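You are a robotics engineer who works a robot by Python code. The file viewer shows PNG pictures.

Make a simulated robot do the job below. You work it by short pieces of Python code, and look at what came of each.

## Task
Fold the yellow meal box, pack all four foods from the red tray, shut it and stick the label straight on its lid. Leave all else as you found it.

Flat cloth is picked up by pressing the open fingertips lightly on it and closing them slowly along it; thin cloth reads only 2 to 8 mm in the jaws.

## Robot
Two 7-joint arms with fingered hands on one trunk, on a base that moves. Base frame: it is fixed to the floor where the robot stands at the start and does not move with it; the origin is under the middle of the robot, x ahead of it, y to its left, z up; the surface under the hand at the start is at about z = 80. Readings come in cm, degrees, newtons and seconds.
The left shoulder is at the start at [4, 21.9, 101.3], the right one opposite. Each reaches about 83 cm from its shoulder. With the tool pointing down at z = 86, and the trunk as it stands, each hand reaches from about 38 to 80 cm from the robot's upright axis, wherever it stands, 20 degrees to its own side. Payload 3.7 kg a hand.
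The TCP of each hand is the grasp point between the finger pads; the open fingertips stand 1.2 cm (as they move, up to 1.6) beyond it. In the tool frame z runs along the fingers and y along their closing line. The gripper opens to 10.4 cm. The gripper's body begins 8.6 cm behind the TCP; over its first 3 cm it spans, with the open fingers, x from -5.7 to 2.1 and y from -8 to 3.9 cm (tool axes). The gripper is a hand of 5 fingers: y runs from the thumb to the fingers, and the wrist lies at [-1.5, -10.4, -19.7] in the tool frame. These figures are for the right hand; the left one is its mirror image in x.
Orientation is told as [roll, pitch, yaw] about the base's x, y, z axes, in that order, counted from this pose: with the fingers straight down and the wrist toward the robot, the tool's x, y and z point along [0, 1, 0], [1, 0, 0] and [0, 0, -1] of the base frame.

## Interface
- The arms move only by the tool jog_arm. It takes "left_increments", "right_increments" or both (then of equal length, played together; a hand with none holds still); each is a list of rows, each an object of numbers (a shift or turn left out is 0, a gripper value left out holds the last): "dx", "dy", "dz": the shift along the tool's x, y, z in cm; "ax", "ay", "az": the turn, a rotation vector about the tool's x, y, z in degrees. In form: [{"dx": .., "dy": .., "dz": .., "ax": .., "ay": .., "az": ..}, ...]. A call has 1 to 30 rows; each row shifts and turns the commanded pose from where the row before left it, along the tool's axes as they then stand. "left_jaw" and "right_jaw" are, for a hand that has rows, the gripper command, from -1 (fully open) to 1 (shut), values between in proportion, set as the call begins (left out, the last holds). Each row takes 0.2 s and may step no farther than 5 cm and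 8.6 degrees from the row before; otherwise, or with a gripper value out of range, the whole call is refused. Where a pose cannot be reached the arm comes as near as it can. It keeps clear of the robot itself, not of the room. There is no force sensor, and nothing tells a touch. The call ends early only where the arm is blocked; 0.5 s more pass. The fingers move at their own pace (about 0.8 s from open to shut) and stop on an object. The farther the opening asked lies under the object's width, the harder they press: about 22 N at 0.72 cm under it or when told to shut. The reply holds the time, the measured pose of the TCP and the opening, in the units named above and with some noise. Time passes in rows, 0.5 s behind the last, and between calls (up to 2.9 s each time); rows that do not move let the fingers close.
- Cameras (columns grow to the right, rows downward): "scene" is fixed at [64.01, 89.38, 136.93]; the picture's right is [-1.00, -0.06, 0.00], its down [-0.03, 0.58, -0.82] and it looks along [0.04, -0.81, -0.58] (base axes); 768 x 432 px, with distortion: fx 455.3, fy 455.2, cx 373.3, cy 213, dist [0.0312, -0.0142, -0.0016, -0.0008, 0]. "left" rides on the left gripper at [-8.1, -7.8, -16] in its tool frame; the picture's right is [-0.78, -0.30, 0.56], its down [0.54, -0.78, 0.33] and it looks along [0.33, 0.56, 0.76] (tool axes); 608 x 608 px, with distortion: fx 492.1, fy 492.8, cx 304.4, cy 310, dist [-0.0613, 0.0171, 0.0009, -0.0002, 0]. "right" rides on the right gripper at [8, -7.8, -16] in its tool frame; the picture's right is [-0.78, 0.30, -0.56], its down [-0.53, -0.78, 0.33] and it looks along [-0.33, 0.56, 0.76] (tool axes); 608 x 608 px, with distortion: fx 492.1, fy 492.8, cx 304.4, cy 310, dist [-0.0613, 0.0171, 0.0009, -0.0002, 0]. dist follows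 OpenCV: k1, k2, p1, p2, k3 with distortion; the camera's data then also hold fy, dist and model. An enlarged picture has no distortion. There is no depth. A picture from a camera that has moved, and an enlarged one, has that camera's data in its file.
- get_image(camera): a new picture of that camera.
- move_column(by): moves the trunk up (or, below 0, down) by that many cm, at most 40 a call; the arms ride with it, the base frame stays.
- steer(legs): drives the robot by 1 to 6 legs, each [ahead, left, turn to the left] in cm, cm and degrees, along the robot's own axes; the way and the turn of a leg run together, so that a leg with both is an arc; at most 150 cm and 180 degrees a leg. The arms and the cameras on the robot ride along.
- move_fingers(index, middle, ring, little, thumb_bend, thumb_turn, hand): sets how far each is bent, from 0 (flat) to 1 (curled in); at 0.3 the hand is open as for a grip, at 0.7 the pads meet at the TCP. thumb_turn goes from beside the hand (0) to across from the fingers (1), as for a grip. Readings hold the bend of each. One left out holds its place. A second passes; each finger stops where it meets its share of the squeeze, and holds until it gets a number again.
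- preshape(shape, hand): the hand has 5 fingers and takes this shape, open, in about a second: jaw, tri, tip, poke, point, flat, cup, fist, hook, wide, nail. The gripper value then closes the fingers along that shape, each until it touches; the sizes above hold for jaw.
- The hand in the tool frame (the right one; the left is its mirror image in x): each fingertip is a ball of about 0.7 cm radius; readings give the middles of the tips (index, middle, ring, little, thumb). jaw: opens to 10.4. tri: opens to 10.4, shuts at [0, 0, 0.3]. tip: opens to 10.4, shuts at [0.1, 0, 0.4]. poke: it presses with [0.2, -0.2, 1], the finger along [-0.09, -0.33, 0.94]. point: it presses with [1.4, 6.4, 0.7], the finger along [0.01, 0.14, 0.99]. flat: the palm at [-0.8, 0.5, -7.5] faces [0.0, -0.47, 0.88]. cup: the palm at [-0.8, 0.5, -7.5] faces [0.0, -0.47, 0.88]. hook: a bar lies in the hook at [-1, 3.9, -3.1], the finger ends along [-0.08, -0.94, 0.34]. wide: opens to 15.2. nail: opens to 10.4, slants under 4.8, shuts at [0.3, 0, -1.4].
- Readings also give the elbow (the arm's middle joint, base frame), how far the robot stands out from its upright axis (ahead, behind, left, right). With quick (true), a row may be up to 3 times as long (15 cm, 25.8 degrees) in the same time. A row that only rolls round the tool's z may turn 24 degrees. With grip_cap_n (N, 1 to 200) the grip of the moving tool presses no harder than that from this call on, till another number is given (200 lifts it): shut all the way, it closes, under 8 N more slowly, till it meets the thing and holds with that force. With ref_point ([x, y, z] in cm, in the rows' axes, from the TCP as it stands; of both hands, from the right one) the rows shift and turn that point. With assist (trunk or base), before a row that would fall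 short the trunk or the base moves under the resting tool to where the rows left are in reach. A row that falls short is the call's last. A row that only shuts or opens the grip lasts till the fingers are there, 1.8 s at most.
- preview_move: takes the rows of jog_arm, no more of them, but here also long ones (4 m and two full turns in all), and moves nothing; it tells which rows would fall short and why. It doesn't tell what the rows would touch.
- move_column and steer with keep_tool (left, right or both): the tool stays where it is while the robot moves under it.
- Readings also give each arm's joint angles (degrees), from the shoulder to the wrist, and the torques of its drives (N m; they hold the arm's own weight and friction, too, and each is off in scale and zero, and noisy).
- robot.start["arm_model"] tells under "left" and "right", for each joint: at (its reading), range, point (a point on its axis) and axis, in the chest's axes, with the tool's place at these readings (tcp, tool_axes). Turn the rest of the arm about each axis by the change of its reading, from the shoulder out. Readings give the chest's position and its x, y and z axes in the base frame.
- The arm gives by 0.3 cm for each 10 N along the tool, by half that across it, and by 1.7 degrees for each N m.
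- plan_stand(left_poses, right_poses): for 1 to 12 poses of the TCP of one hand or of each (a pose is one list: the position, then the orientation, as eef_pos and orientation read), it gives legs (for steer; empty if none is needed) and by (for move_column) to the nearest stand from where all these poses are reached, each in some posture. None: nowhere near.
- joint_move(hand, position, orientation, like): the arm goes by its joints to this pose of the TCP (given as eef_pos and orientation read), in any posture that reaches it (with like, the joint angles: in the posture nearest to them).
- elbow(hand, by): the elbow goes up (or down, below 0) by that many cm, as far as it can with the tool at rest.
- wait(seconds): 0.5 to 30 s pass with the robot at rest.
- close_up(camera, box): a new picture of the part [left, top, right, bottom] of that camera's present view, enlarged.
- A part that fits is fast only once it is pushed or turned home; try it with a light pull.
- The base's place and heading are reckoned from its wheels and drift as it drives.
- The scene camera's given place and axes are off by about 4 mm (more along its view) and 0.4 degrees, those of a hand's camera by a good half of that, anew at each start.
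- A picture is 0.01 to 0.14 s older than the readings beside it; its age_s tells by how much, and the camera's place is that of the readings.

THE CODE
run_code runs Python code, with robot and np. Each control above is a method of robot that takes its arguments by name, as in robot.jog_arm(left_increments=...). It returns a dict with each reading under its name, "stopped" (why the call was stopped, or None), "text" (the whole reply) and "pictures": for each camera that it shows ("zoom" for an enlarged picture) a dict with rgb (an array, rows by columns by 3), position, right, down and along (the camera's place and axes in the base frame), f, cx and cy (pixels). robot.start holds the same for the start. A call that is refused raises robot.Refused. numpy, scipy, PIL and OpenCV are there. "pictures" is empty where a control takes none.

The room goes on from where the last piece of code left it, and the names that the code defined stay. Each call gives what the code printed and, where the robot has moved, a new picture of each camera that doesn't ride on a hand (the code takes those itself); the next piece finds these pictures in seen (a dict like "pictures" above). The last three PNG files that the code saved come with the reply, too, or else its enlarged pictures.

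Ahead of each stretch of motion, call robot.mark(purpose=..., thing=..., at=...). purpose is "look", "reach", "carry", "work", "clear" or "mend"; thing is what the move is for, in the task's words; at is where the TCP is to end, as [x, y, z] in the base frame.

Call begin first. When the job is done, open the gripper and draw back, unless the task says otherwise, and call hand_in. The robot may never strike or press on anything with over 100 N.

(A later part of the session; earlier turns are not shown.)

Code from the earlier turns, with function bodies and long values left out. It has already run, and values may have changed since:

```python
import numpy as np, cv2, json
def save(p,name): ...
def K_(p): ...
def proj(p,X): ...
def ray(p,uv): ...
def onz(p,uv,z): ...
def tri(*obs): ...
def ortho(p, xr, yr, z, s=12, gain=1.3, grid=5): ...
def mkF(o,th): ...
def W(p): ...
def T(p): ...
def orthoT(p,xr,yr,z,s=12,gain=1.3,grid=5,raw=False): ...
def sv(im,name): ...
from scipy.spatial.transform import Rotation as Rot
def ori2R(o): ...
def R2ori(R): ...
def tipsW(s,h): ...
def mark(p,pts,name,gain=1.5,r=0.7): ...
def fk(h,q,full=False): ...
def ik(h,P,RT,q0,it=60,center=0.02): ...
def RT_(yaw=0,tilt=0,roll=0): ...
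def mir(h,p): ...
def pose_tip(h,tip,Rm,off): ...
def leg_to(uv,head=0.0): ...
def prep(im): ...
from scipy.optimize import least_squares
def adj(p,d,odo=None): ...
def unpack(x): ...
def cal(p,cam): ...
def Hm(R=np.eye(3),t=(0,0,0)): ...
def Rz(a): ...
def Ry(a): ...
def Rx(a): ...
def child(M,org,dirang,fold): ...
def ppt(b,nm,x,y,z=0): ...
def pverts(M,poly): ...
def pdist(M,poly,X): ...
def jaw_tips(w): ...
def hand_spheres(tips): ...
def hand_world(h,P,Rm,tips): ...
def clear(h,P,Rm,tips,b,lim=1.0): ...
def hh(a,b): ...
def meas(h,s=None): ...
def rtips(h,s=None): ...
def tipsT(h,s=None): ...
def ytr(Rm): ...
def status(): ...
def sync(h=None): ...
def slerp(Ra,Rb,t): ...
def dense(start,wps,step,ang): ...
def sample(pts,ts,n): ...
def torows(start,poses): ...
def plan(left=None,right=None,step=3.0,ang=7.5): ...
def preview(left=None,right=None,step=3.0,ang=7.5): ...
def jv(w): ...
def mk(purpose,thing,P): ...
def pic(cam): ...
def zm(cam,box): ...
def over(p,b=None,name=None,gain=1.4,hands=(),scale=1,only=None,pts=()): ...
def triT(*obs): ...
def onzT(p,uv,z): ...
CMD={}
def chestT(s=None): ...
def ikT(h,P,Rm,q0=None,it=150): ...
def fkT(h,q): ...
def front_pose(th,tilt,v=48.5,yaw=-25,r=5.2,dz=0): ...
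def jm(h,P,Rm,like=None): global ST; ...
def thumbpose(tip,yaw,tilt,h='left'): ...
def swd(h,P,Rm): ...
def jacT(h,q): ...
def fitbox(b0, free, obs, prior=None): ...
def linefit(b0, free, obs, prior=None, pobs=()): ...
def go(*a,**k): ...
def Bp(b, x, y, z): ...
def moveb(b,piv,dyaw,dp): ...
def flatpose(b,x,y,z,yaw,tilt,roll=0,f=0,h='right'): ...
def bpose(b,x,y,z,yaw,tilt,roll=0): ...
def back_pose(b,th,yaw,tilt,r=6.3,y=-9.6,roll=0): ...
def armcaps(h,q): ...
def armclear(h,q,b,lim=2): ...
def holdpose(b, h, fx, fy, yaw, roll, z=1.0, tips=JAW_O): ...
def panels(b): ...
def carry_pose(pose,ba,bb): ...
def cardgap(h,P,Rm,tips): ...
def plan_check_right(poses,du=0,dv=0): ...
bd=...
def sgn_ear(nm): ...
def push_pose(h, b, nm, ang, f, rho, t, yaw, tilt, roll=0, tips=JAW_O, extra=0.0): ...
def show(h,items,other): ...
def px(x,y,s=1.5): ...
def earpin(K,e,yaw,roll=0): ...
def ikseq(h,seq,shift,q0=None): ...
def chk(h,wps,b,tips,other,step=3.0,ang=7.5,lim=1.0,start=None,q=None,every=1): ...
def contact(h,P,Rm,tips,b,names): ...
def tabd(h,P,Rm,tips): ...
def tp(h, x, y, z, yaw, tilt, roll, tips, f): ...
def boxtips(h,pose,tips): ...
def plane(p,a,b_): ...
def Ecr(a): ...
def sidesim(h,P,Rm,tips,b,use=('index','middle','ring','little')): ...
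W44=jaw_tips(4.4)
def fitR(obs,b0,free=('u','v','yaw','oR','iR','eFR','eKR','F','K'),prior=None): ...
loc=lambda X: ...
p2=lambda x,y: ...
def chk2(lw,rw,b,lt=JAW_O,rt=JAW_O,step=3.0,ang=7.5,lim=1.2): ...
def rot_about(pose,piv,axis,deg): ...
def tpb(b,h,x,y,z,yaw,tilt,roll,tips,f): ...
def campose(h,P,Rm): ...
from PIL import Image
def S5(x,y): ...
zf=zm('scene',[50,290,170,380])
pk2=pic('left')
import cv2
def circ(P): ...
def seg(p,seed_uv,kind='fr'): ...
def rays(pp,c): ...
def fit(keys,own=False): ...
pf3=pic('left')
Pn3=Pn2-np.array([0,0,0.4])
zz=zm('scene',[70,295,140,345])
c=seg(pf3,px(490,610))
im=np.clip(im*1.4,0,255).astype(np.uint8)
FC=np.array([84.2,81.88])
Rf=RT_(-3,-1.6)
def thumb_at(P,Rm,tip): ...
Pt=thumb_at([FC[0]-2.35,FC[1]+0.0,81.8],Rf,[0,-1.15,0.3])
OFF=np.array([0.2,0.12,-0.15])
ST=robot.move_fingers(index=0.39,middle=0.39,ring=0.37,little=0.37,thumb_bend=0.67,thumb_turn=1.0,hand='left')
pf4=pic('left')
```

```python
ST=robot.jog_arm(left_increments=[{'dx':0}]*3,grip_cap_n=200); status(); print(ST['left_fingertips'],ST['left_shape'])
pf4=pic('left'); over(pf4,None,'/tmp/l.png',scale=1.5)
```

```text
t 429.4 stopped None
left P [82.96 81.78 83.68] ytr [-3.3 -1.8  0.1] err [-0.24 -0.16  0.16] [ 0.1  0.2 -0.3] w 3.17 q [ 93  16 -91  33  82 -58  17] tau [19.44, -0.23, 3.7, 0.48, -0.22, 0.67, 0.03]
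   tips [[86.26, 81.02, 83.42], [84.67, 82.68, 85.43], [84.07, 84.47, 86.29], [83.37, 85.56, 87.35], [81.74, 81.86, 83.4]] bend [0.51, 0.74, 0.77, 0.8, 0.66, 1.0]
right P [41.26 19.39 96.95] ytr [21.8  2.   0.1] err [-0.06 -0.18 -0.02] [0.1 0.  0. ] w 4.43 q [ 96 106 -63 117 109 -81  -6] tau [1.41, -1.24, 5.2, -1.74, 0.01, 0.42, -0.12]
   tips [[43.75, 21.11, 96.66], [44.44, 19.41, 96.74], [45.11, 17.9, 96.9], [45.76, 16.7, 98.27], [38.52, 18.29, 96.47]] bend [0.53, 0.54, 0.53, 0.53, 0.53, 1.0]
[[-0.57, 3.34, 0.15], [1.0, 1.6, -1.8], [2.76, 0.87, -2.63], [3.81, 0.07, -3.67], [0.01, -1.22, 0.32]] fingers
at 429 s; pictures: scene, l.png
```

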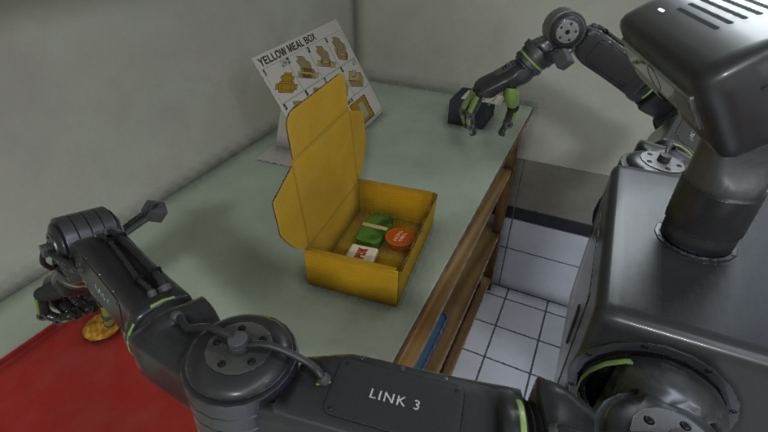

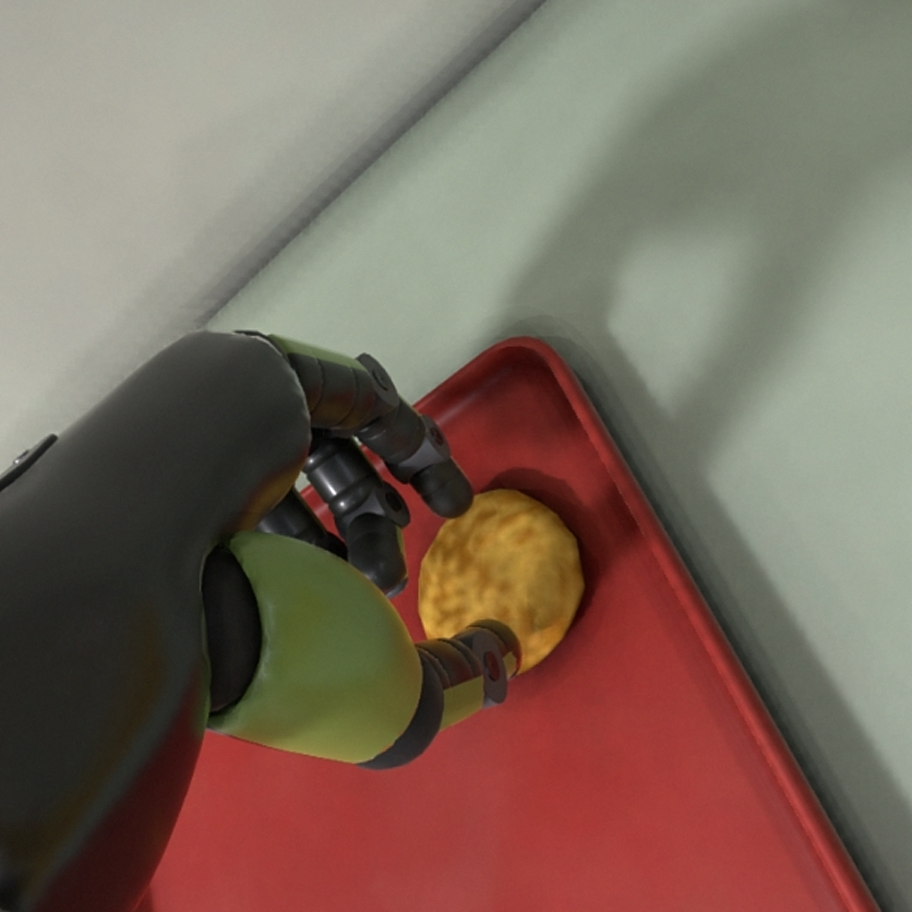

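```python
for i in range(4):
    ST=robot.move_fingers(index=0.39,middle=0.39,ring=0.37,little=0.37,hand='left') if i==0 else robot.wait(seconds=0.8)
    print(ST['clock'],ST['left_bend'],ST['left_fingertips'])
    if ST['left_bend'][1]<0.41 and ST['left_bend'][2]<0.42: break
status()
pf4=pic('left'); over(pf4,None,'/tmp/l.png',scale=1.5)
```

```text
430.8 [0.4, 0.51, 0.57, 0.72, 0.66, 1.0] [[-0.62, 4.6, 0.48], [1.11, 3.48, -0.29], [2.72, 2.91, -1.05], [3.65, 1.21, -2.45], [0.01, -1.22, 0.32]]
431.6 [0.39, 0.42, 0.48, 0.67, 0.67, 1.0] [[-0.59, 4.67, 0.44], [1.12, 4.35, 0.17], [2.62, 3.76, -0.37], [3.68, 1.83, -1.87], [0.01, -1.22, 0.32]]
432.4 [0.39, 0.39, 0.4, 0.57, 0.67, 1.0] [[-0.59, 4.67, 0.44], [1.13, 4.69, 0.33], [2.67, 4.71, -0.11], [3.75, 2.78, -1.43], [0.01, -1.22, 0.32]]
t 432.4 stopped None
left P [82.97 81.77 83.68] ytr [-3.3 -1.7  0.1] err [-0.24 -0.17  0.16] [ 0.1  0.1 -0.3] w 4.45 q [ 93  16 -91  33  82 -58  17] tau [19.25, 0.33, 3.54, -0.09, -0.25, 0.71, 0.08]
   tips [[87.58, 80.91, 83.1], [87.7, 82.63, 83.21], [87.83, 84.16, 83.65], [86.0, 85.35, 85.03], [81.74, 81.85, 83.4]] bend [0.39, 0.39, 0.4, 0.57, 0.67, 1.0]
right P [41.26 19.39 96.95] ytr [21.8  2.   0.1] err [-0.06 -0.18 -0.02] [0.1 0.  0. ] w 4.43 q [ 96 106 -63 117 109 -81  -6] tau [1.9, -2.1, 5.36, -1.6, -0.02, 0.37, -0.08]
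   tips [[43.75, 21.11, 96.66], [44.44, 19.41, 96.74], [45.11, 17.9, 96.9], [45.76, 16.7, 98.27], [38.52, 18.29, 96.47]] bend [0.53, 0.54, 0.53, 0.53, 0.53, 1.0]
at 432 s; pictures: scene, l.png
```

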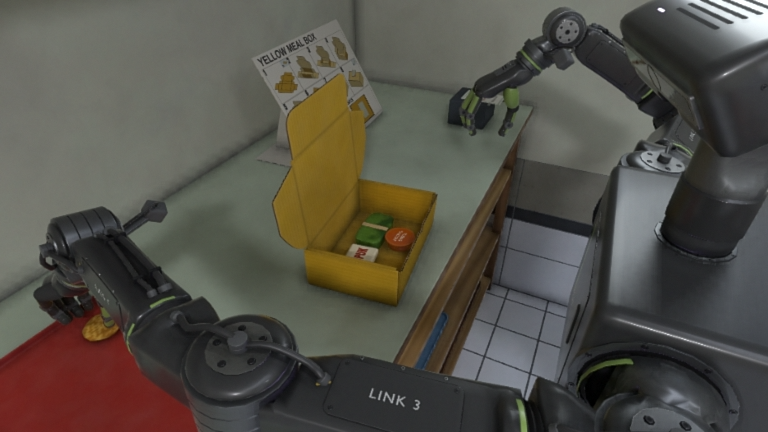

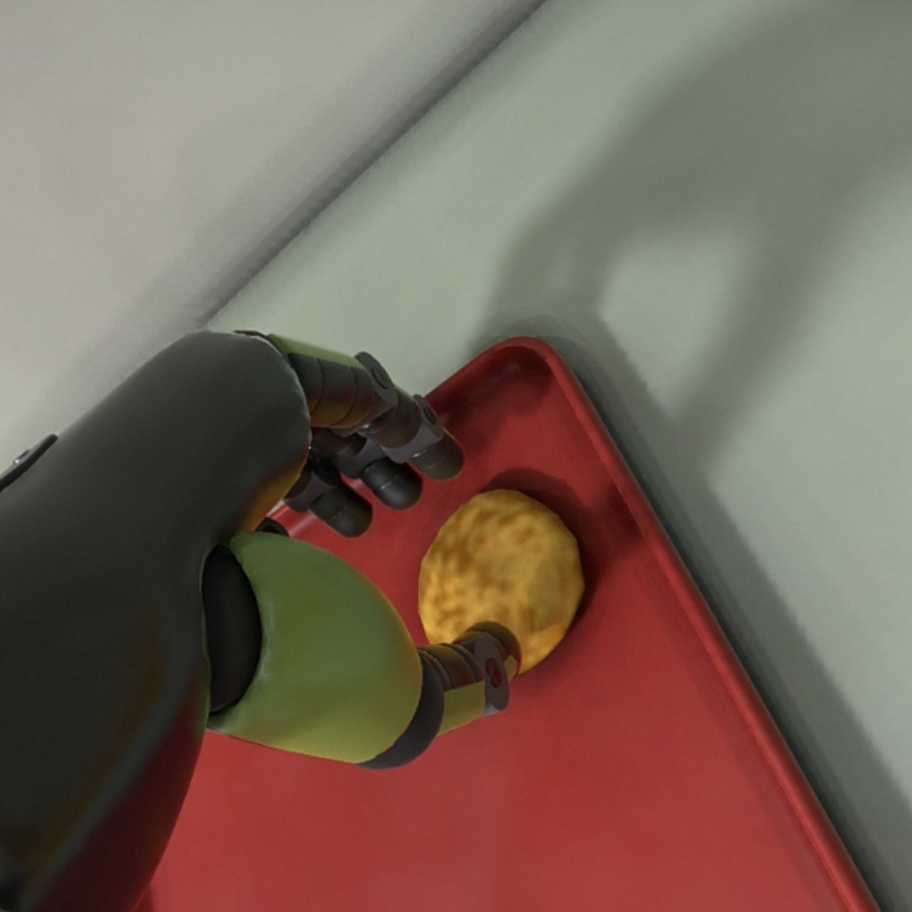

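```python
Pq=Pt+OFF+np.array([0.12,0.05,-0.05])
go(left=[(Pq+np.array([0,0,0.6]),Rf,1.0),(Pq,Rf,0.3)],quiet=True); status(); print(ST['left_fingertips'])
pf4=pic('left'); over(pf4,None,'/tmp/l.png',scale=1.5)
zz=zm('scene',[70,295,140,345]); over(zz,None,'/tmp/k.png',scale=1.5)
```

```text
t 433.6 stopped None
left P [83.14 82.03 81.94] ytr [-3.3 -1.8  0.1] err [-0.19  0.04  0.07] [ 0.1  0.2 -0.3] w 4.2 q [ 91  15 -91  32  81 -56  17] tau [18.98, -0.19, 3.61, 0.39, -0.2, 0.78, 0.04]
   tips [[87.94, 81.18, 81.39], [87.98, 82.91, 81.41], [88.34, 84.39, 81.86], [87.93, 85.77, 83.17], [82.28, 81.8, 81.84]] bend [0.38, 0.39, 0.37, 0.44, 0.67, 1.0]
right P [41.26 19.39 96.95] ytr [21.8  2.   0.1] err [-0.06 -0.18 -0.02] [0.1 0.  0. ] w 4.43 q [ 96 106 -63 117 109 -81  -6] tau [1.4, -2.37, 5.54, -1.59, -0.05, 0.37, -0.1]
   tips [[43.75, 21.11, 96.66], [44.44, 19.41, 96.74], [45.11, 17.9, 96.9], [45.76, 16.7, 98.27], [38.52, 18.29, 96.47]] bend [0.53, 0.54, 0.53, 0.53, 0.53, 1.0]
[[-0.57, 4.86, 0.4], [1.16, 4.8, 0.38], [2.66, 5.06, -0.07], [4.02, 4.53, -1.37], [-0.27, -0.84, 0.13]]
at 434 s; pictures: scene, l.png, k.png
```

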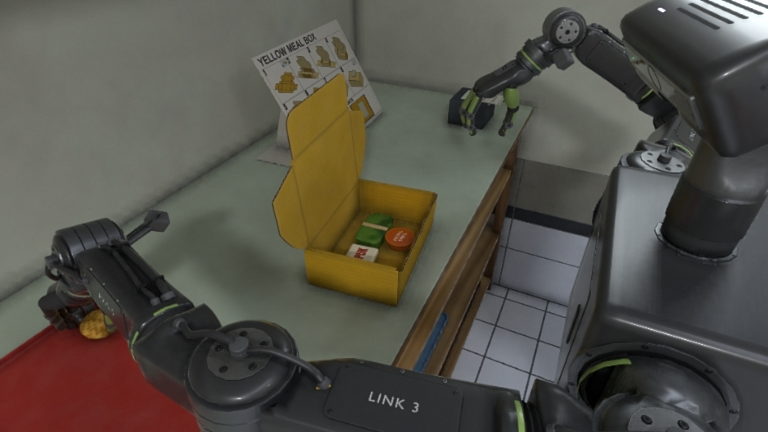

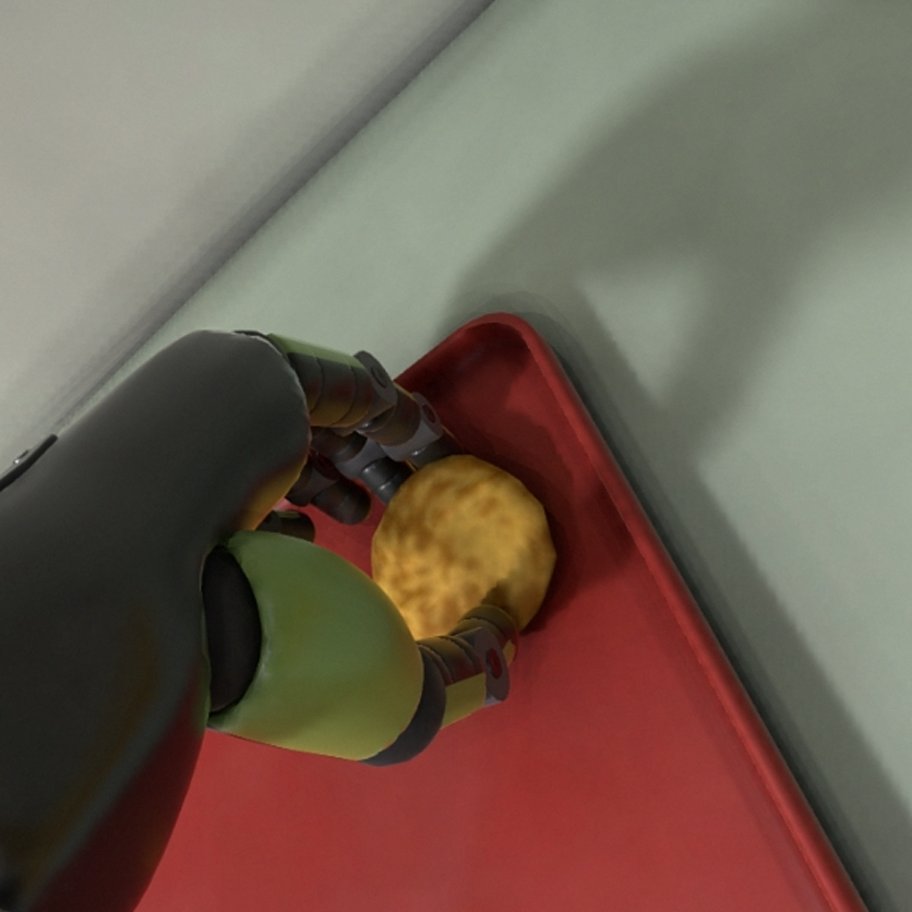

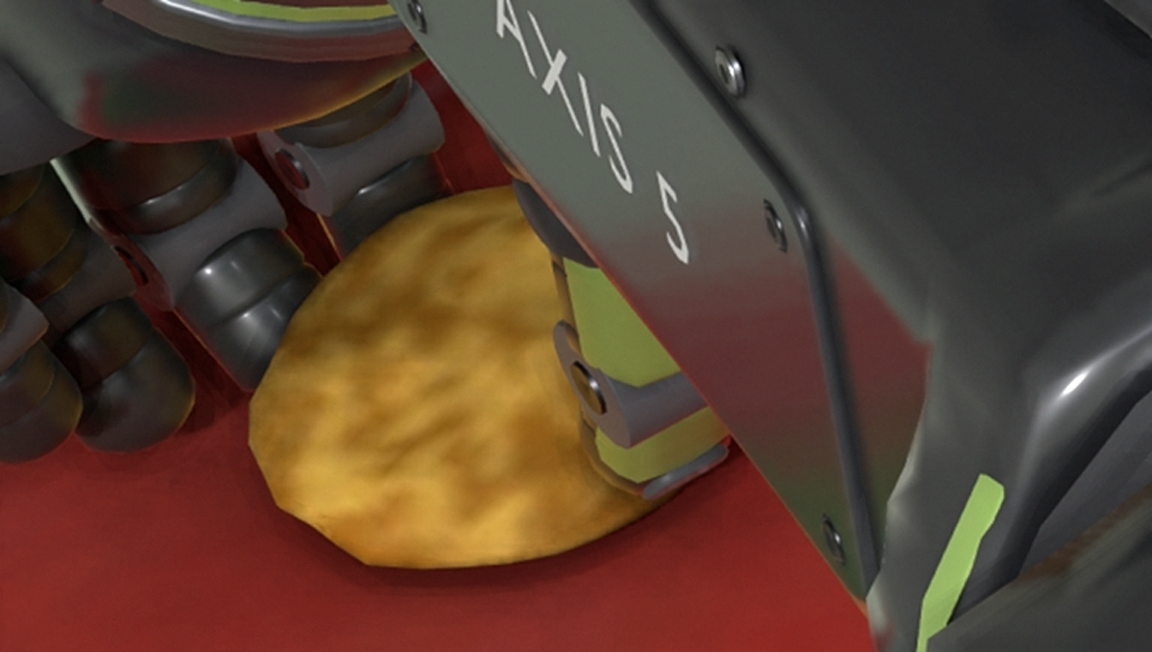

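```python
ST=robot.jog_arm(left_increments=[{'dx':0}],grip_cap_n=8)
ST=robot.move_fingers(index=0.49,middle=0.49,hand='left'); status(); print(ST['left_fingertips'])
pf4=pic('left'); over(pf4,None,'/tmp/l.png',scale=1.5)
zz=zm('scene',[70,295,140,345]); over(zz,None,'/tmp/k.png',scale=1.5)
```

```text
t 435.7 stopped None
left P [83.12 82.   81.99] ytr [-3.3 -1.8  0.1] err [-0.21  0.01  0.12] [ 0.1  0.2 -0.3] w 3.29 q [ 91  15 -91  32  81 -56  17] tau [19.1, -0.15, 3.45, -0.05, -0.28, 0.68, 0.05]
   tips [[87.2, 81.07, 81.42], [86.52, 82.94, 81.46], [88.32, 84.37, 81.91], [87.92, 85.84, 83.15], [82.49, 82.22, 82.04]] bend [0.43, 0.49, 0.37, 0.43, 0.68, 1.0]
right P [41.23 19.38 96.95] ytr [21.7  2.1  0.1] err [-0.09 -0.19 -0.02] [ 0.1 -0.1 -0.1] w 4.43 q [ 96 106 -63 117 109 -81  -6] tau [1.68, -1.82, 5.33, -1.47, -0.02, 0.44, -0.05]
   tips [[43.72, 21.09, 96.67], [44.41, 19.4, 96.75], [45.08, 17.88, 96.91], [45.72, 16.68, 98.28], [38.49, 18.28, 96.46]] bend [0.53, 0.54, 0.53, 0.53, 0.53, 1.0]
[[-0.7, 4.15, 0.44], [1.13, 3.36, 0.43], [2.66, 5.06, -0.07], [4.11, 4.54, -1.3], [0.18, -0.64, -0.03]]
at 436 s; pictures: scene, l.png, k.png
```

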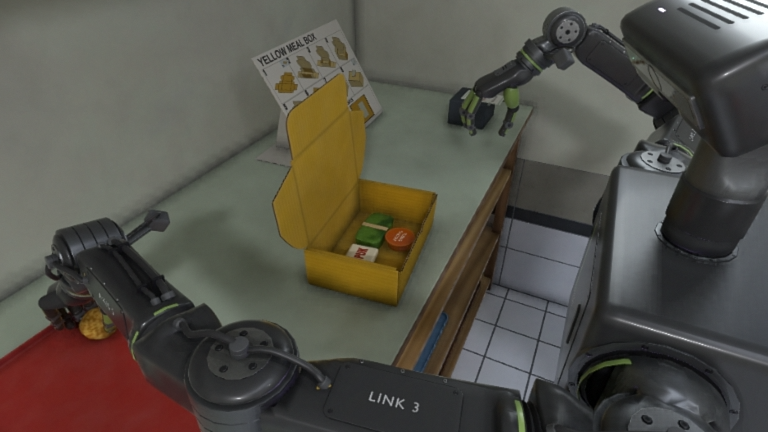

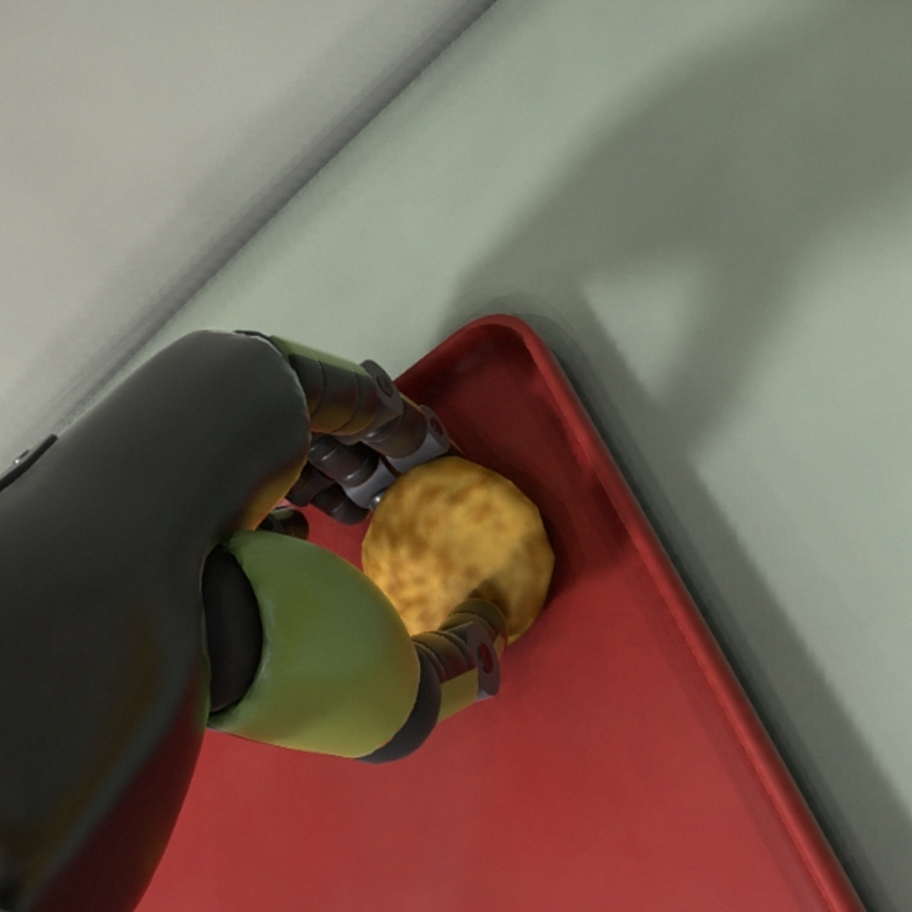

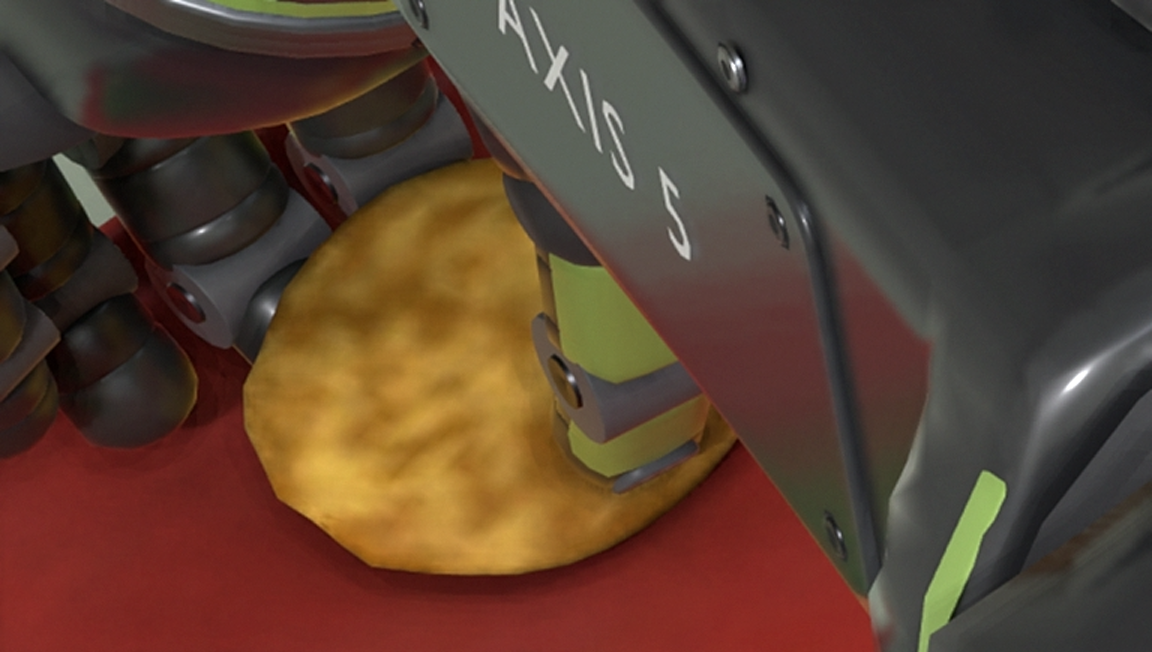

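```python
ST=robot.move_fingers(index=0.57,middle=0.57,hand='left'); status(); print(ST['left_fingertips'])
pf4=pic('left'); over(pf4,None,'/tmp/l.png',scale=1.5)
zz=zm('scene',[70,295,140,345]); over(zz,None,'/tmp/k.png',scale=1.5)
```

```text
t 437.0 stopped None
left P [83.13 82.01 81.95] ytr [-3.3 -1.8  0.1] err [-0.19  0.02  0.08] [ 0.1  0.2 -0.3] w 2.19 q [ 91  15 -91  32  81 -56  17] tau [18.21, 0.29, 3.3, 0.55, -0.34, 0.66, 0.07]
   tips [[86.03, 81.26, 81.48], [85.51, 82.96, 81.63], [88.34, 84.38, 81.87], [87.23, 85.73, 83.01], [82.41, 82.35, 81.82]] bend [0.53, 0.58, 0.37, 0.46, 0.69, 1.0]
right P [41.25 19.4  96.95] ytr [21.8  2.   0.1] err [-0.07 -0.17 -0.02] [0.1 0.  0. ] w 4.43 q [ 96 106 -63 117 109 -81  -6] tau [1.5, -2.12, 5.03, -1.54, -0.03, 0.39, -0.14]
   tips [[43.74, 21.12, 96.66], [44.43, 19.42, 96.74], [45.11, 17.9, 96.9], [45.75, 16.71, 98.27], [38.51, 18.29, 96.47]] bend [0.53, 0.54, 0.53, 0.53, 0.53, 1.0]
[[-0.58, 2.95, 0.38], [1.08, 2.33, 0.25], [2.66, 5.06, -0.07], [3.95, 3.84, -1.17], [0.3, -0.74, 0.15]]
at 437 s; pictures: scene, l.png, k.png
```

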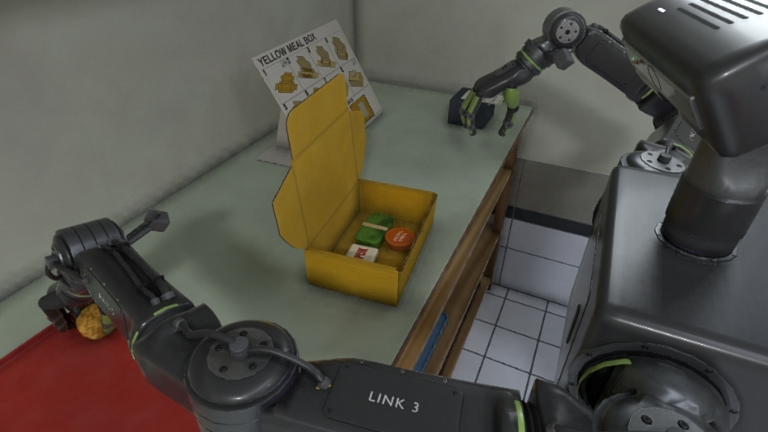

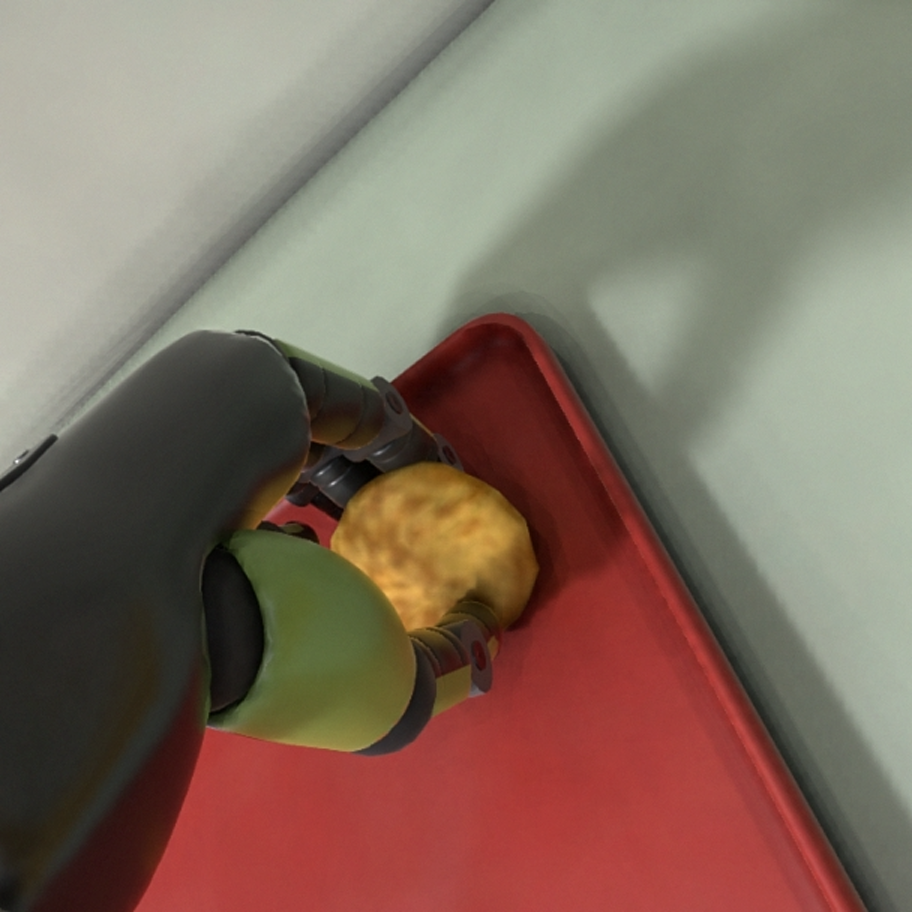

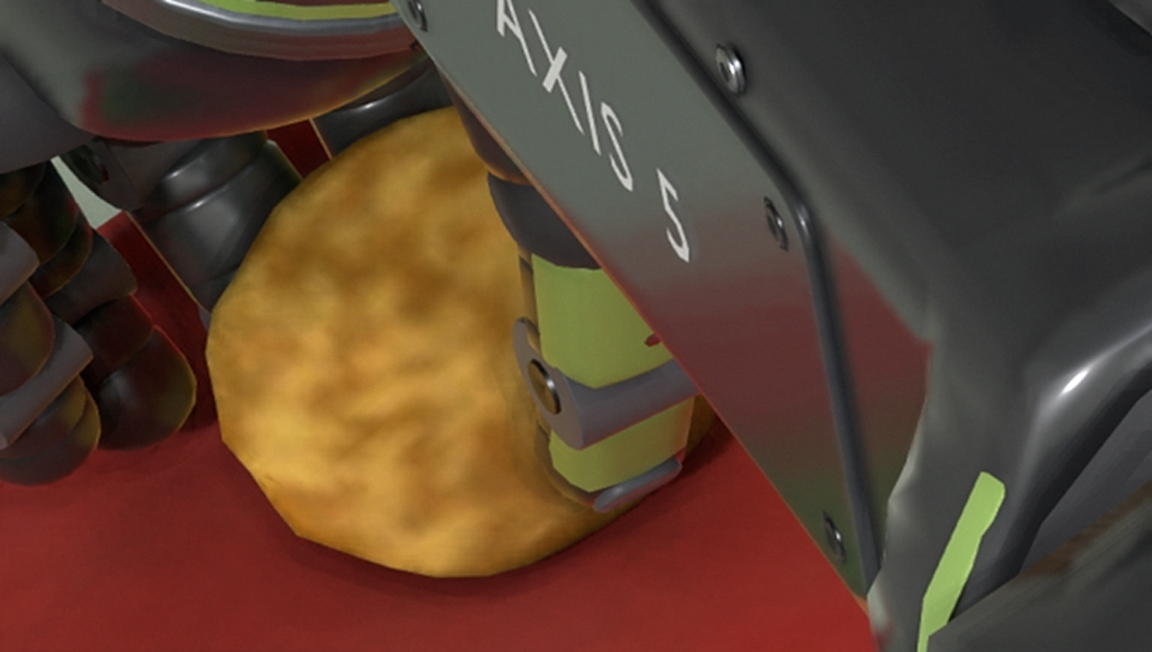

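```python
ST=robot.move_fingers(index=0.70,middle=0.70,hand='left'); status(); print(ST['left_fingertips'])
for i in range(3):
    w0=ST['left_gripper_width']; ST=robot.wait(seconds=0.5); print(ST['clock'],ST['left_gripper_width'],ST['left_bend'],ST['left_fingertips'])
    if abs(w0-ST['left_gripper_width'])<0.1: break
pf4=pic('left'); over(pf4,None,'/tmp/l.png',scale=1.5)
zz=zm('scene',[70,295,140,345]); over(zz,None,'/tmp/k.png',scale=1.5)
```

```text
t 438.3 stopped None
left P [83.14 82.02 81.93] ytr [-3.3 -1.7  0.1] err [-0.18  0.03  0.06] [ 0.1  0.1 -0.3] w 1.62 q [ 91  15 -91  32  81 -56  17] tau [19.25, 0.11, 3.6, 0.44, -0.25, 0.68, 0.07]
   tips [[85.07, 81.26, 81.48], [84.58, 83.02, 81.36], [88.35, 84.38, 81.85], [87.44, 85.81, 83.02], [82.12, 82.04, 81.78]] bend [0.6, 0.63, 0.37, 0.46, 0.67, 1.0]
right P [41.26 19.39 96.95] ytr [21.8  2.   0.1] err [-0.06 -0.18 -0.02] [0.1 0.  0. ] w 4.43 q [ 96 106 -63 117 109 -81  -6] tau [1.52, -1.54, 5.66, -1.49, -0.02, 0.41, -0.13]
   tips [[43.75, 21.11, 96.66], [44.44, 19.41, 96.74], [45.11, 17.9, 96.9], [45.76, 16.7, 98.27], [38.52, 18.29, 96.47]] bend [0.53, 0.54, 0.53, 0.53, 0.53, 1.0]
[[-0.64, 1.98, 0.39], [1.08, 1.39, 0.53], [2.66, 5.06, -0.07], [4.04, 4.04, -1.2], [-0.04, -1.02, 0.18]]
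438.8 1.22 [0.61, 0.65, 0.37, 0.43, 0.66, 1.0] [[-0.68, 1.78, 0.38], [1.1, 1.2, 0.54], [2.66, 5.06, -0.07], [4.19, 4.57, -1.39], [-0.11, -0.95, 0.26]]
439.3 1.13 [0.63, 0.65, 0.37, 0.4, 0.67, 1.0] [[-0.72, 1.5, 0.58], [1.25, 1.1, 0.57], [2.66, 5.06, -0.07], [4.16, 4.82, -1.39], [0.03, -1.04, 0.18]]
at 439 s; pictures: scene, l.png, k.png
```

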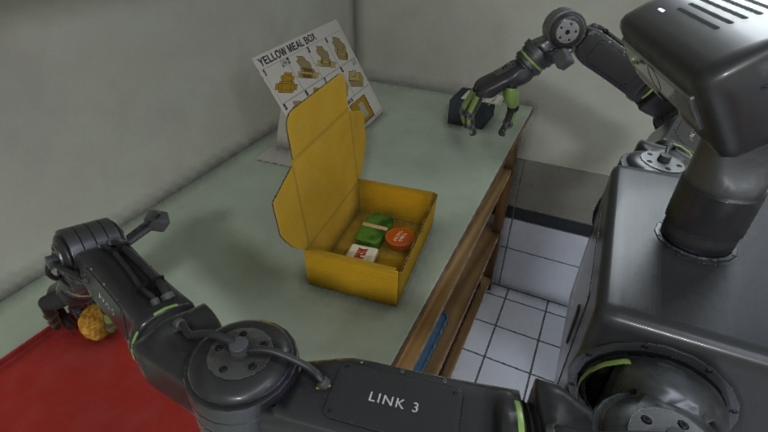

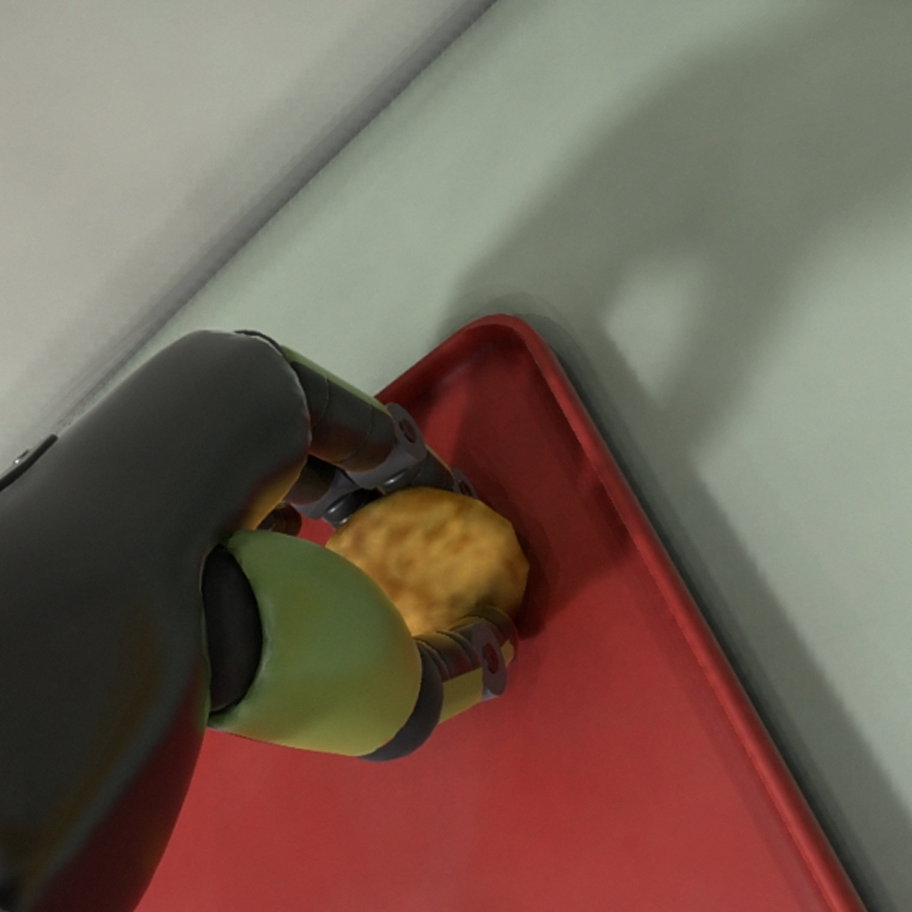

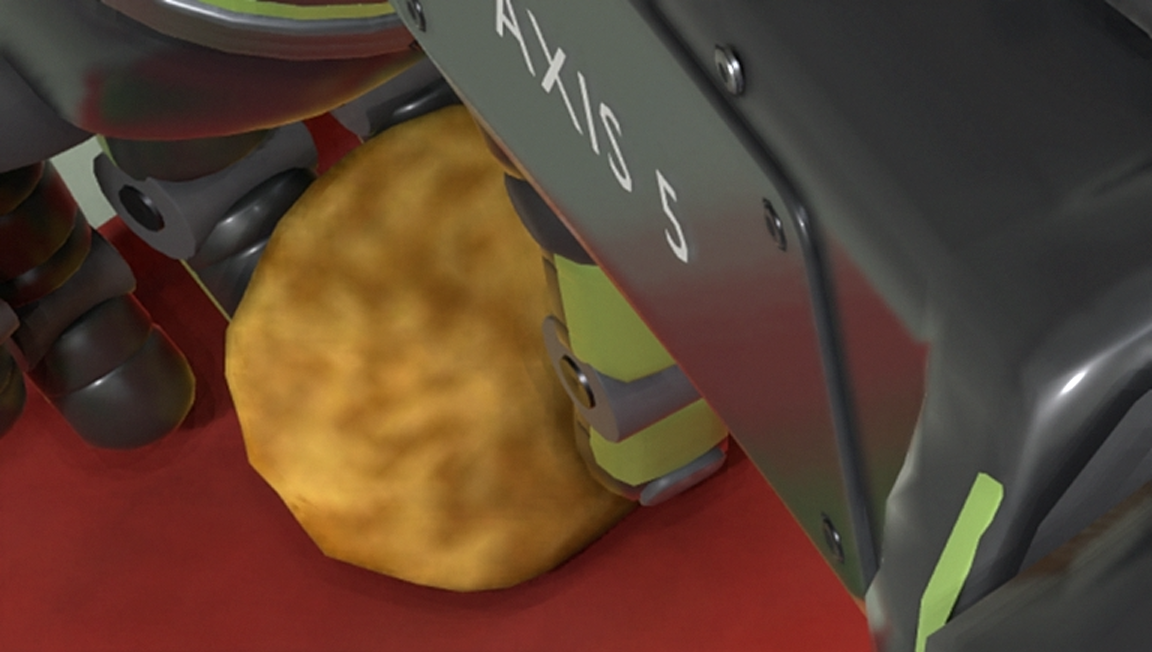

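```python
Pq=CMD['left'][0].copy()
mk('carry','fritter',Bp(bd,-4.2,5.2,1.7))
go(left=[(Pq+np.array([0,0,0.5]),Rf,0.25),(Pq+np.array([0,0,1.3]),Rf,0.4)],quiet=True); status(); print(ST['left_fingertips'])
pf5=pic('left'); over(pf5,None,'/tmp/l.png',scale=1.5)
zz5=zm('scene',[70,295,140,345]); over(zz5,None,'/tmp/k.png',scale=1.5)
```

```text
t 440.6 stopped None
left P [83.03 81.91 83.23] ytr [-3.3 -1.7  0.1] err [-0.29 -0.07  0.06] [ 0.1  0.1 -0.3] w 0.84 q [ 92  15 -90  32  81 -58  16] tau [19.44, 0.43, 3.48, 0.62, -0.27, 0.75, 0.12]
   tips [[84.06, 81.21, 82.59], [84.02, 83.12, 82.55], [88.24, 84.28, 83.15], [88.23, 85.82, 84.55], [81.89, 82.02, 82.95]] bend [0.65, 0.67, 0.37, 0.38, 0.67, 1.0]
right P [41.26 19.38 96.95] ytr [21.8  2.   0.1] err [-0.06 -0.19 -0.02] [0.1 0.  0. ] w 4.43 q [ 96 106 -63 117 109 -81  -6] tau [1.46, -1.51, 5.59, -1.56, -0.04, 0.44, -0.11]
   tips [[43.75, 21.1, 96.66], [44.44, 19.4, 96.74], [45.12, 17.89, 96.9], [45.76, 16.69, 98.27], [38.52, 18.28, 96.47]] bend [0.53, 0.54, 0.53, 0.53, 0.53, 1.0]
[[-0.65, 1.08, 0.61], [1.26, 0.93, 0.65], [2.66, 5.06, -0.07], [4.2, 4.92, -1.46], [0.04, -1.14, 0.31]]
at 441 s; pictures: scene, l.png, k.png
```

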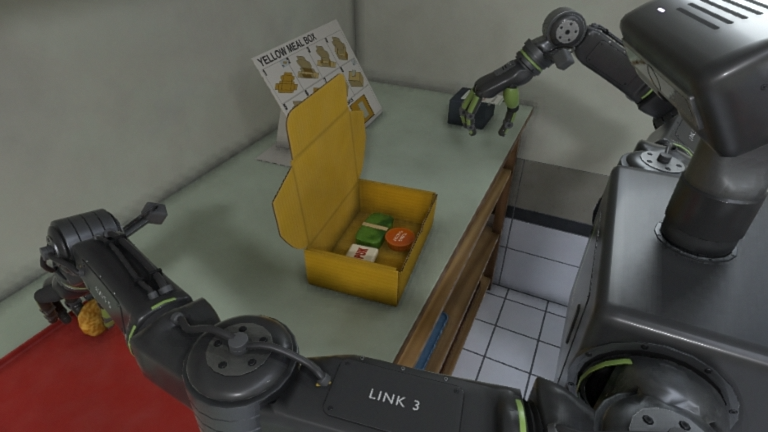

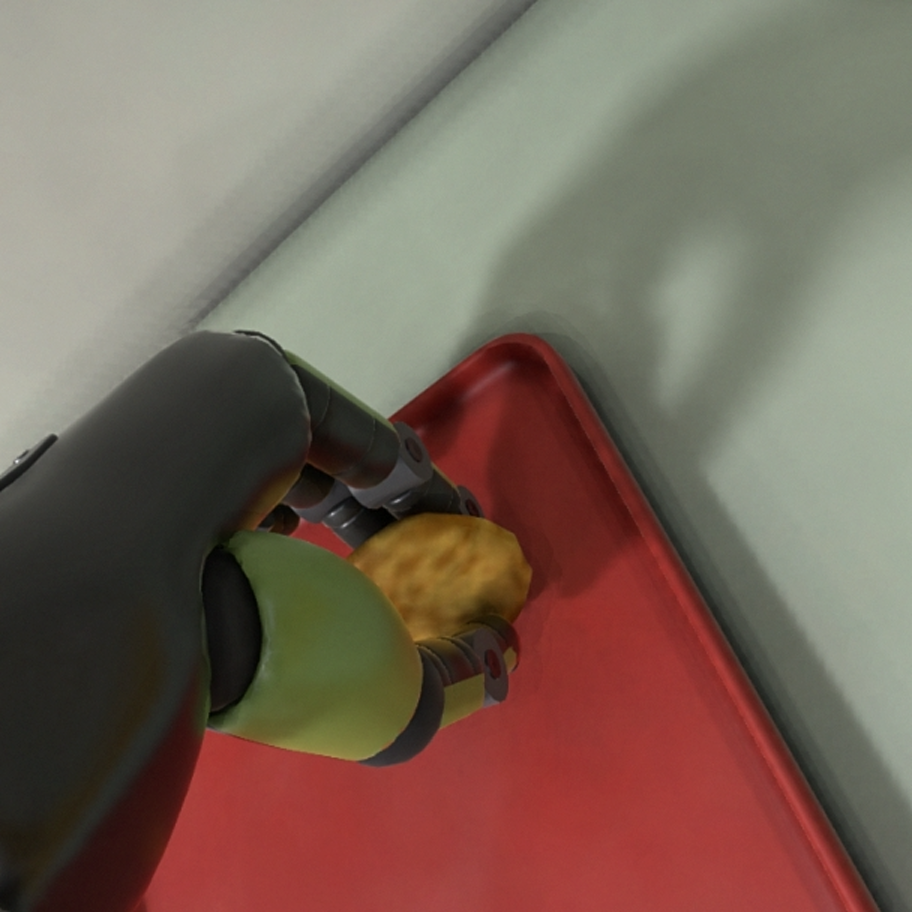

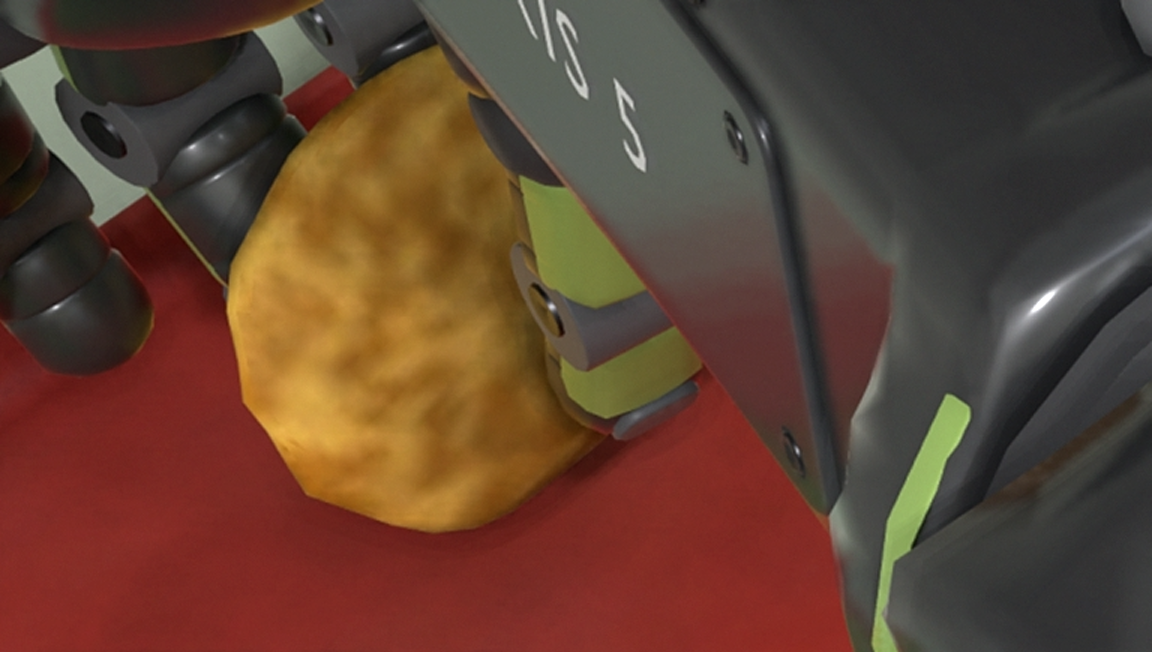

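```python
o1=[(345,562),(385,528),(425,513),(485,518),(516,537),(532,575),(528,597)]
o2=[(435,47),(360,87),(290,152),(235,270),(229,310),(243,402),(307,495),(435,532),(470,527),(540,480),(595,440)]
def ray_(pp,uv):
    o=T(pp['position']); d=onzT(pp,px(*uv),80.0)-o; return o,d/np.linalg.norm(d)
obs=[ray_(pf5,a) for a in o1]+[ray_(zz5,a) for a in o2]
tp_=np.array(tipsT('left'))
def f(x):
    Rm=Rot.from_euler('ZY',[x[3],-x[4]],degrees=True).as_matrix(); s=np.array([1/2.75,1/2.75,1/0.65]); r=[]
    for o,d in obs:
        oo=(Rm.T@(o-x[:3]))*s; dd=(Rm.T@d)*s; dd/=np.linalg.norm(dd); r.append((np.linalg.norm(np.cross(oo,dd))-1)*2.75)
    mid=(tp_[4]+(tp_[0]+tp_[1])/2)/2; r.append(2*(Rm.T@(mid-x[:3]))[2])
    return np.array(r)
so=least_squares(f,[83.4,82.2,84,-3,70]); x=so.x; print(x.round(2),np.abs(so.fun).mean().round(2))
Rm=Rot.from_euler('ZY',[x[3],-x[4]],degrees=True).as_matrix(); print('tips in disc frame',((tp_[[0,1,4]]-x[:3])@Rm).round(2))
Pm,Rmm=meas('left'); print('centre in tool',(Rmm.T@(x[:3]-Pm)).round(2),'low rim',(x[:3]-Rm[:,0]*2.75).round(2))
```

```text
[83.33 82.42 84.05  6.21 73.89] 0.06
tips in disc frame [[-1.24 -1.29 -0.98]
 [-1.23  0.62 -1.15]
 [-1.46 -0.24  1.11]]
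centre in tool [ 0.53  0.24 -0.83] low rim [82.57 82.34 81.41]
at 441 s; pictures: none, as the robot has not moved
```

```python
tipsF=np.array(ST['left_fingertips'])*np.array([-1,1,1])
Pp,Rp=bpose(bd,-5.0,7.2,1.95,-100,-1.6)
P0=CMD['left'][0]
way=[(P0+np.array([-1.5,0,3.0]),Rf,2.0),(np.array([60.5,79,92.]),RT_(-38,0)),(Bp(bd,-5,20,13),RT_(-74,0)),(Bp(bd,-4.8,9,11.5),Rp),(Bp(bd,-4.8,7.2,8.0),Rp,2.5),(Bp(bd,-4.9,7.2,3.5),Rp,2.3),(Pp,Rp,0.8)]
q=chk('left',way,bd,tipsF,('right',*CMD['right'],W44),step=3.5,lim=1.8,every=1)
tipsO=tipsF.copy(); tipsO[0]=[0.6,6.2,0.3]; tipsO[1]=[-1.1,6.2,0.35]
print(clear('left',Pp,Rp,tipsO,bd,2),[loc(Pp+Rp@mir('left',t)).round(1) for t in tipsO])
preview(left=way,step=3.5)
```

```text
0 [28.5 36.1  4.8] [-3 -2  0] 59.3 [ 93  17 -88  36  79 -60  18] 0.0 {} {} 56.0
1 [27.  36.   6.3] [-4 -2  0] 57.9 [ 94  22 -87  45  77 -62  21] 0.0 {} {} 55.3
2 [23.8 35.5  7.2] [-10  -1   0] 55.0 [ 94  29 -85  59  76 -64  23] 0.0 {} {} 54.0
3 [20.6 35.1  8.1] [-15  -1   0] 52.1 [ 93  35 -83  71  77 -66  23] 0.0 {} {} 53.0
4 [17.3 34.6  9. ] [-20  -1   0] 49.4 [ 93  39 -81  80  78 -67  22] 0.0 {} {} 52.2
5 [14.1 34.2  9.9] [-26  -1   0] 46.8 [ 93  44 -79  88  80 -68  20] 0.0 {} {} 51.7
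6 [10.9 33.7 10.8] [-31   0   0] 44.3 [ 93  47 -77  95  83 -69  18] 0.0 {} {} 51.6
7 [ 7.6 33.3 11.6] [-36   0   0] 41.9 [ 93  51 -76 101  86 -70  16] 0.0 {} {} 51.5
8 [ 5.  31.5 12.1] [-42   0   0] 40.1 [ 93  51 -75 106  89 -71  14] 0.0 {} {} 50.1
9 [ 2.6 29.1 12.3] [-48   0   0] 38.8 [ 93  50 -74 109  91 -71  12] 0.0 {} {} 48.4
10 [ 0.2 26.7 12.4] [-55   0   0] 37.6 [ 93  49 -73 112  93 -71  10] 0.0 {} {} 46.1
11 [-2.1 24.3 12.6] [-61   0   0] 36.5 [ 93  46 -72 114  95 -71   9] 0.0 {} {} 43.2
12 [-4.5 21.9 12.8] [-67   0   0] 35.7 [ 94  43 -72 116  97 -71   8] 0.0 {} {} 40.6
13 [-6.9 19.5 13. ] [-74   0   0] 35.0 [ 94  40 -71 118  99 -70   6] 0.0 {} {} 37.8
14 [-6.6 16.2 12.6] [-80   0   0] 37.1 [ 93  33 -72 113 100 -70   2] 0.0 {} {} 34.2
15 [-6.2 12.9 12.1] [-86  -1   0] 39.6 [ 93  26 -73 107 100 -71  -4] 0.0 {} {} 30.6
16 [-5.8  9.6 11.7] [-92  -1   0] 42.3 [ 92  19 -73 100 102 -72 -11] 0.0 {} {} 27.1
17 [-5.6  7.7 10.1] [-94  -2   0] 43.3 [ 90  16 -74  97 100 -71 -13] 0.0 {} {} 25.6
18 [-5.5  6.7  7.9] [-94  -2   0] 43.5 [ 88  15 -76  97  98 -69 -13] 0.0 {} {} 25.1
19 [-5.5  6.7  5.7] [-94  -2   0] 43.2 [ 86  15 -77  98  96 -68 -13] 0.0 {'F': ('index_m', 1.5), 'iL': ('thumb_m', 1.7)} {} 25.7
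20 [-5.6  6.7  3.5] [-94  -2   0] 43.0 [ 84  15 -78  98  93 -66 -14] 0.0 {'F': ('index_p', 0.9), 'eFL': ('thumb_p', 1.4), 'oL': ('thumb_p', 1.5), 'iL': ('thumb_p', 0.9)} {} 26.3
21 [-5.6  6.7  2.7] [-94  -2   0] 42.9 [ 83  15 -78  98  92 -66 -14] 0.0 {'floor': ('middle_tip', 1.1), 'F': ('index_p', 0.8), 'eFL': ('thumb_p', 1.3), 'oL': ('thumb_p', 1.3), 'iL': ('thumb_p', 0.8), 'table': ('middle_tip', 1.3)} {} 26.6
22 [-5.7  6.7  2. ] [-94  -2   0] 42.9 [ 82  16 -79  99  91 -65 -14] 0.0 {'floor': ('middle_tip', 0.4), 'F': ('index_p', 0.6), 'eFL': ('thumb_p', 1.0), 'oL': ('thumb_p', 1.2), 'iL': ('thumb_p', 0.6), 'table': ('middle_tip', 0.6)} {} 26.9
{'floor': ('middle_tip', 0.5), 'F': ('index_p', 0.5), 'eFL': ('thumb_p', 1.0), 'oL': ('thumb_p', 1.2), 'iL': ('thumb_p', 0.6), 'table': ('middle_tip', 0.7)} [array([-6.7,  1.2,  1.5]), array([-5. ,  0.9,  1.4]), array([-3.3,  1.8,  1.9]), array([-1.7,  1.6,  3.3]), array([-4.8,  8.3,  1.7])]
rows 23 every row is in reach
left fingertips at the last pose, as now bent (base frame): [[63.7, 28.7, 81.5], [65.4, 28.1, 81.5], [64.8, 23.7, 82.0], [66.2, 23.1, 83.5], [65.3, 30.5, 81.9]]
at 441 s; pictures: scene
```

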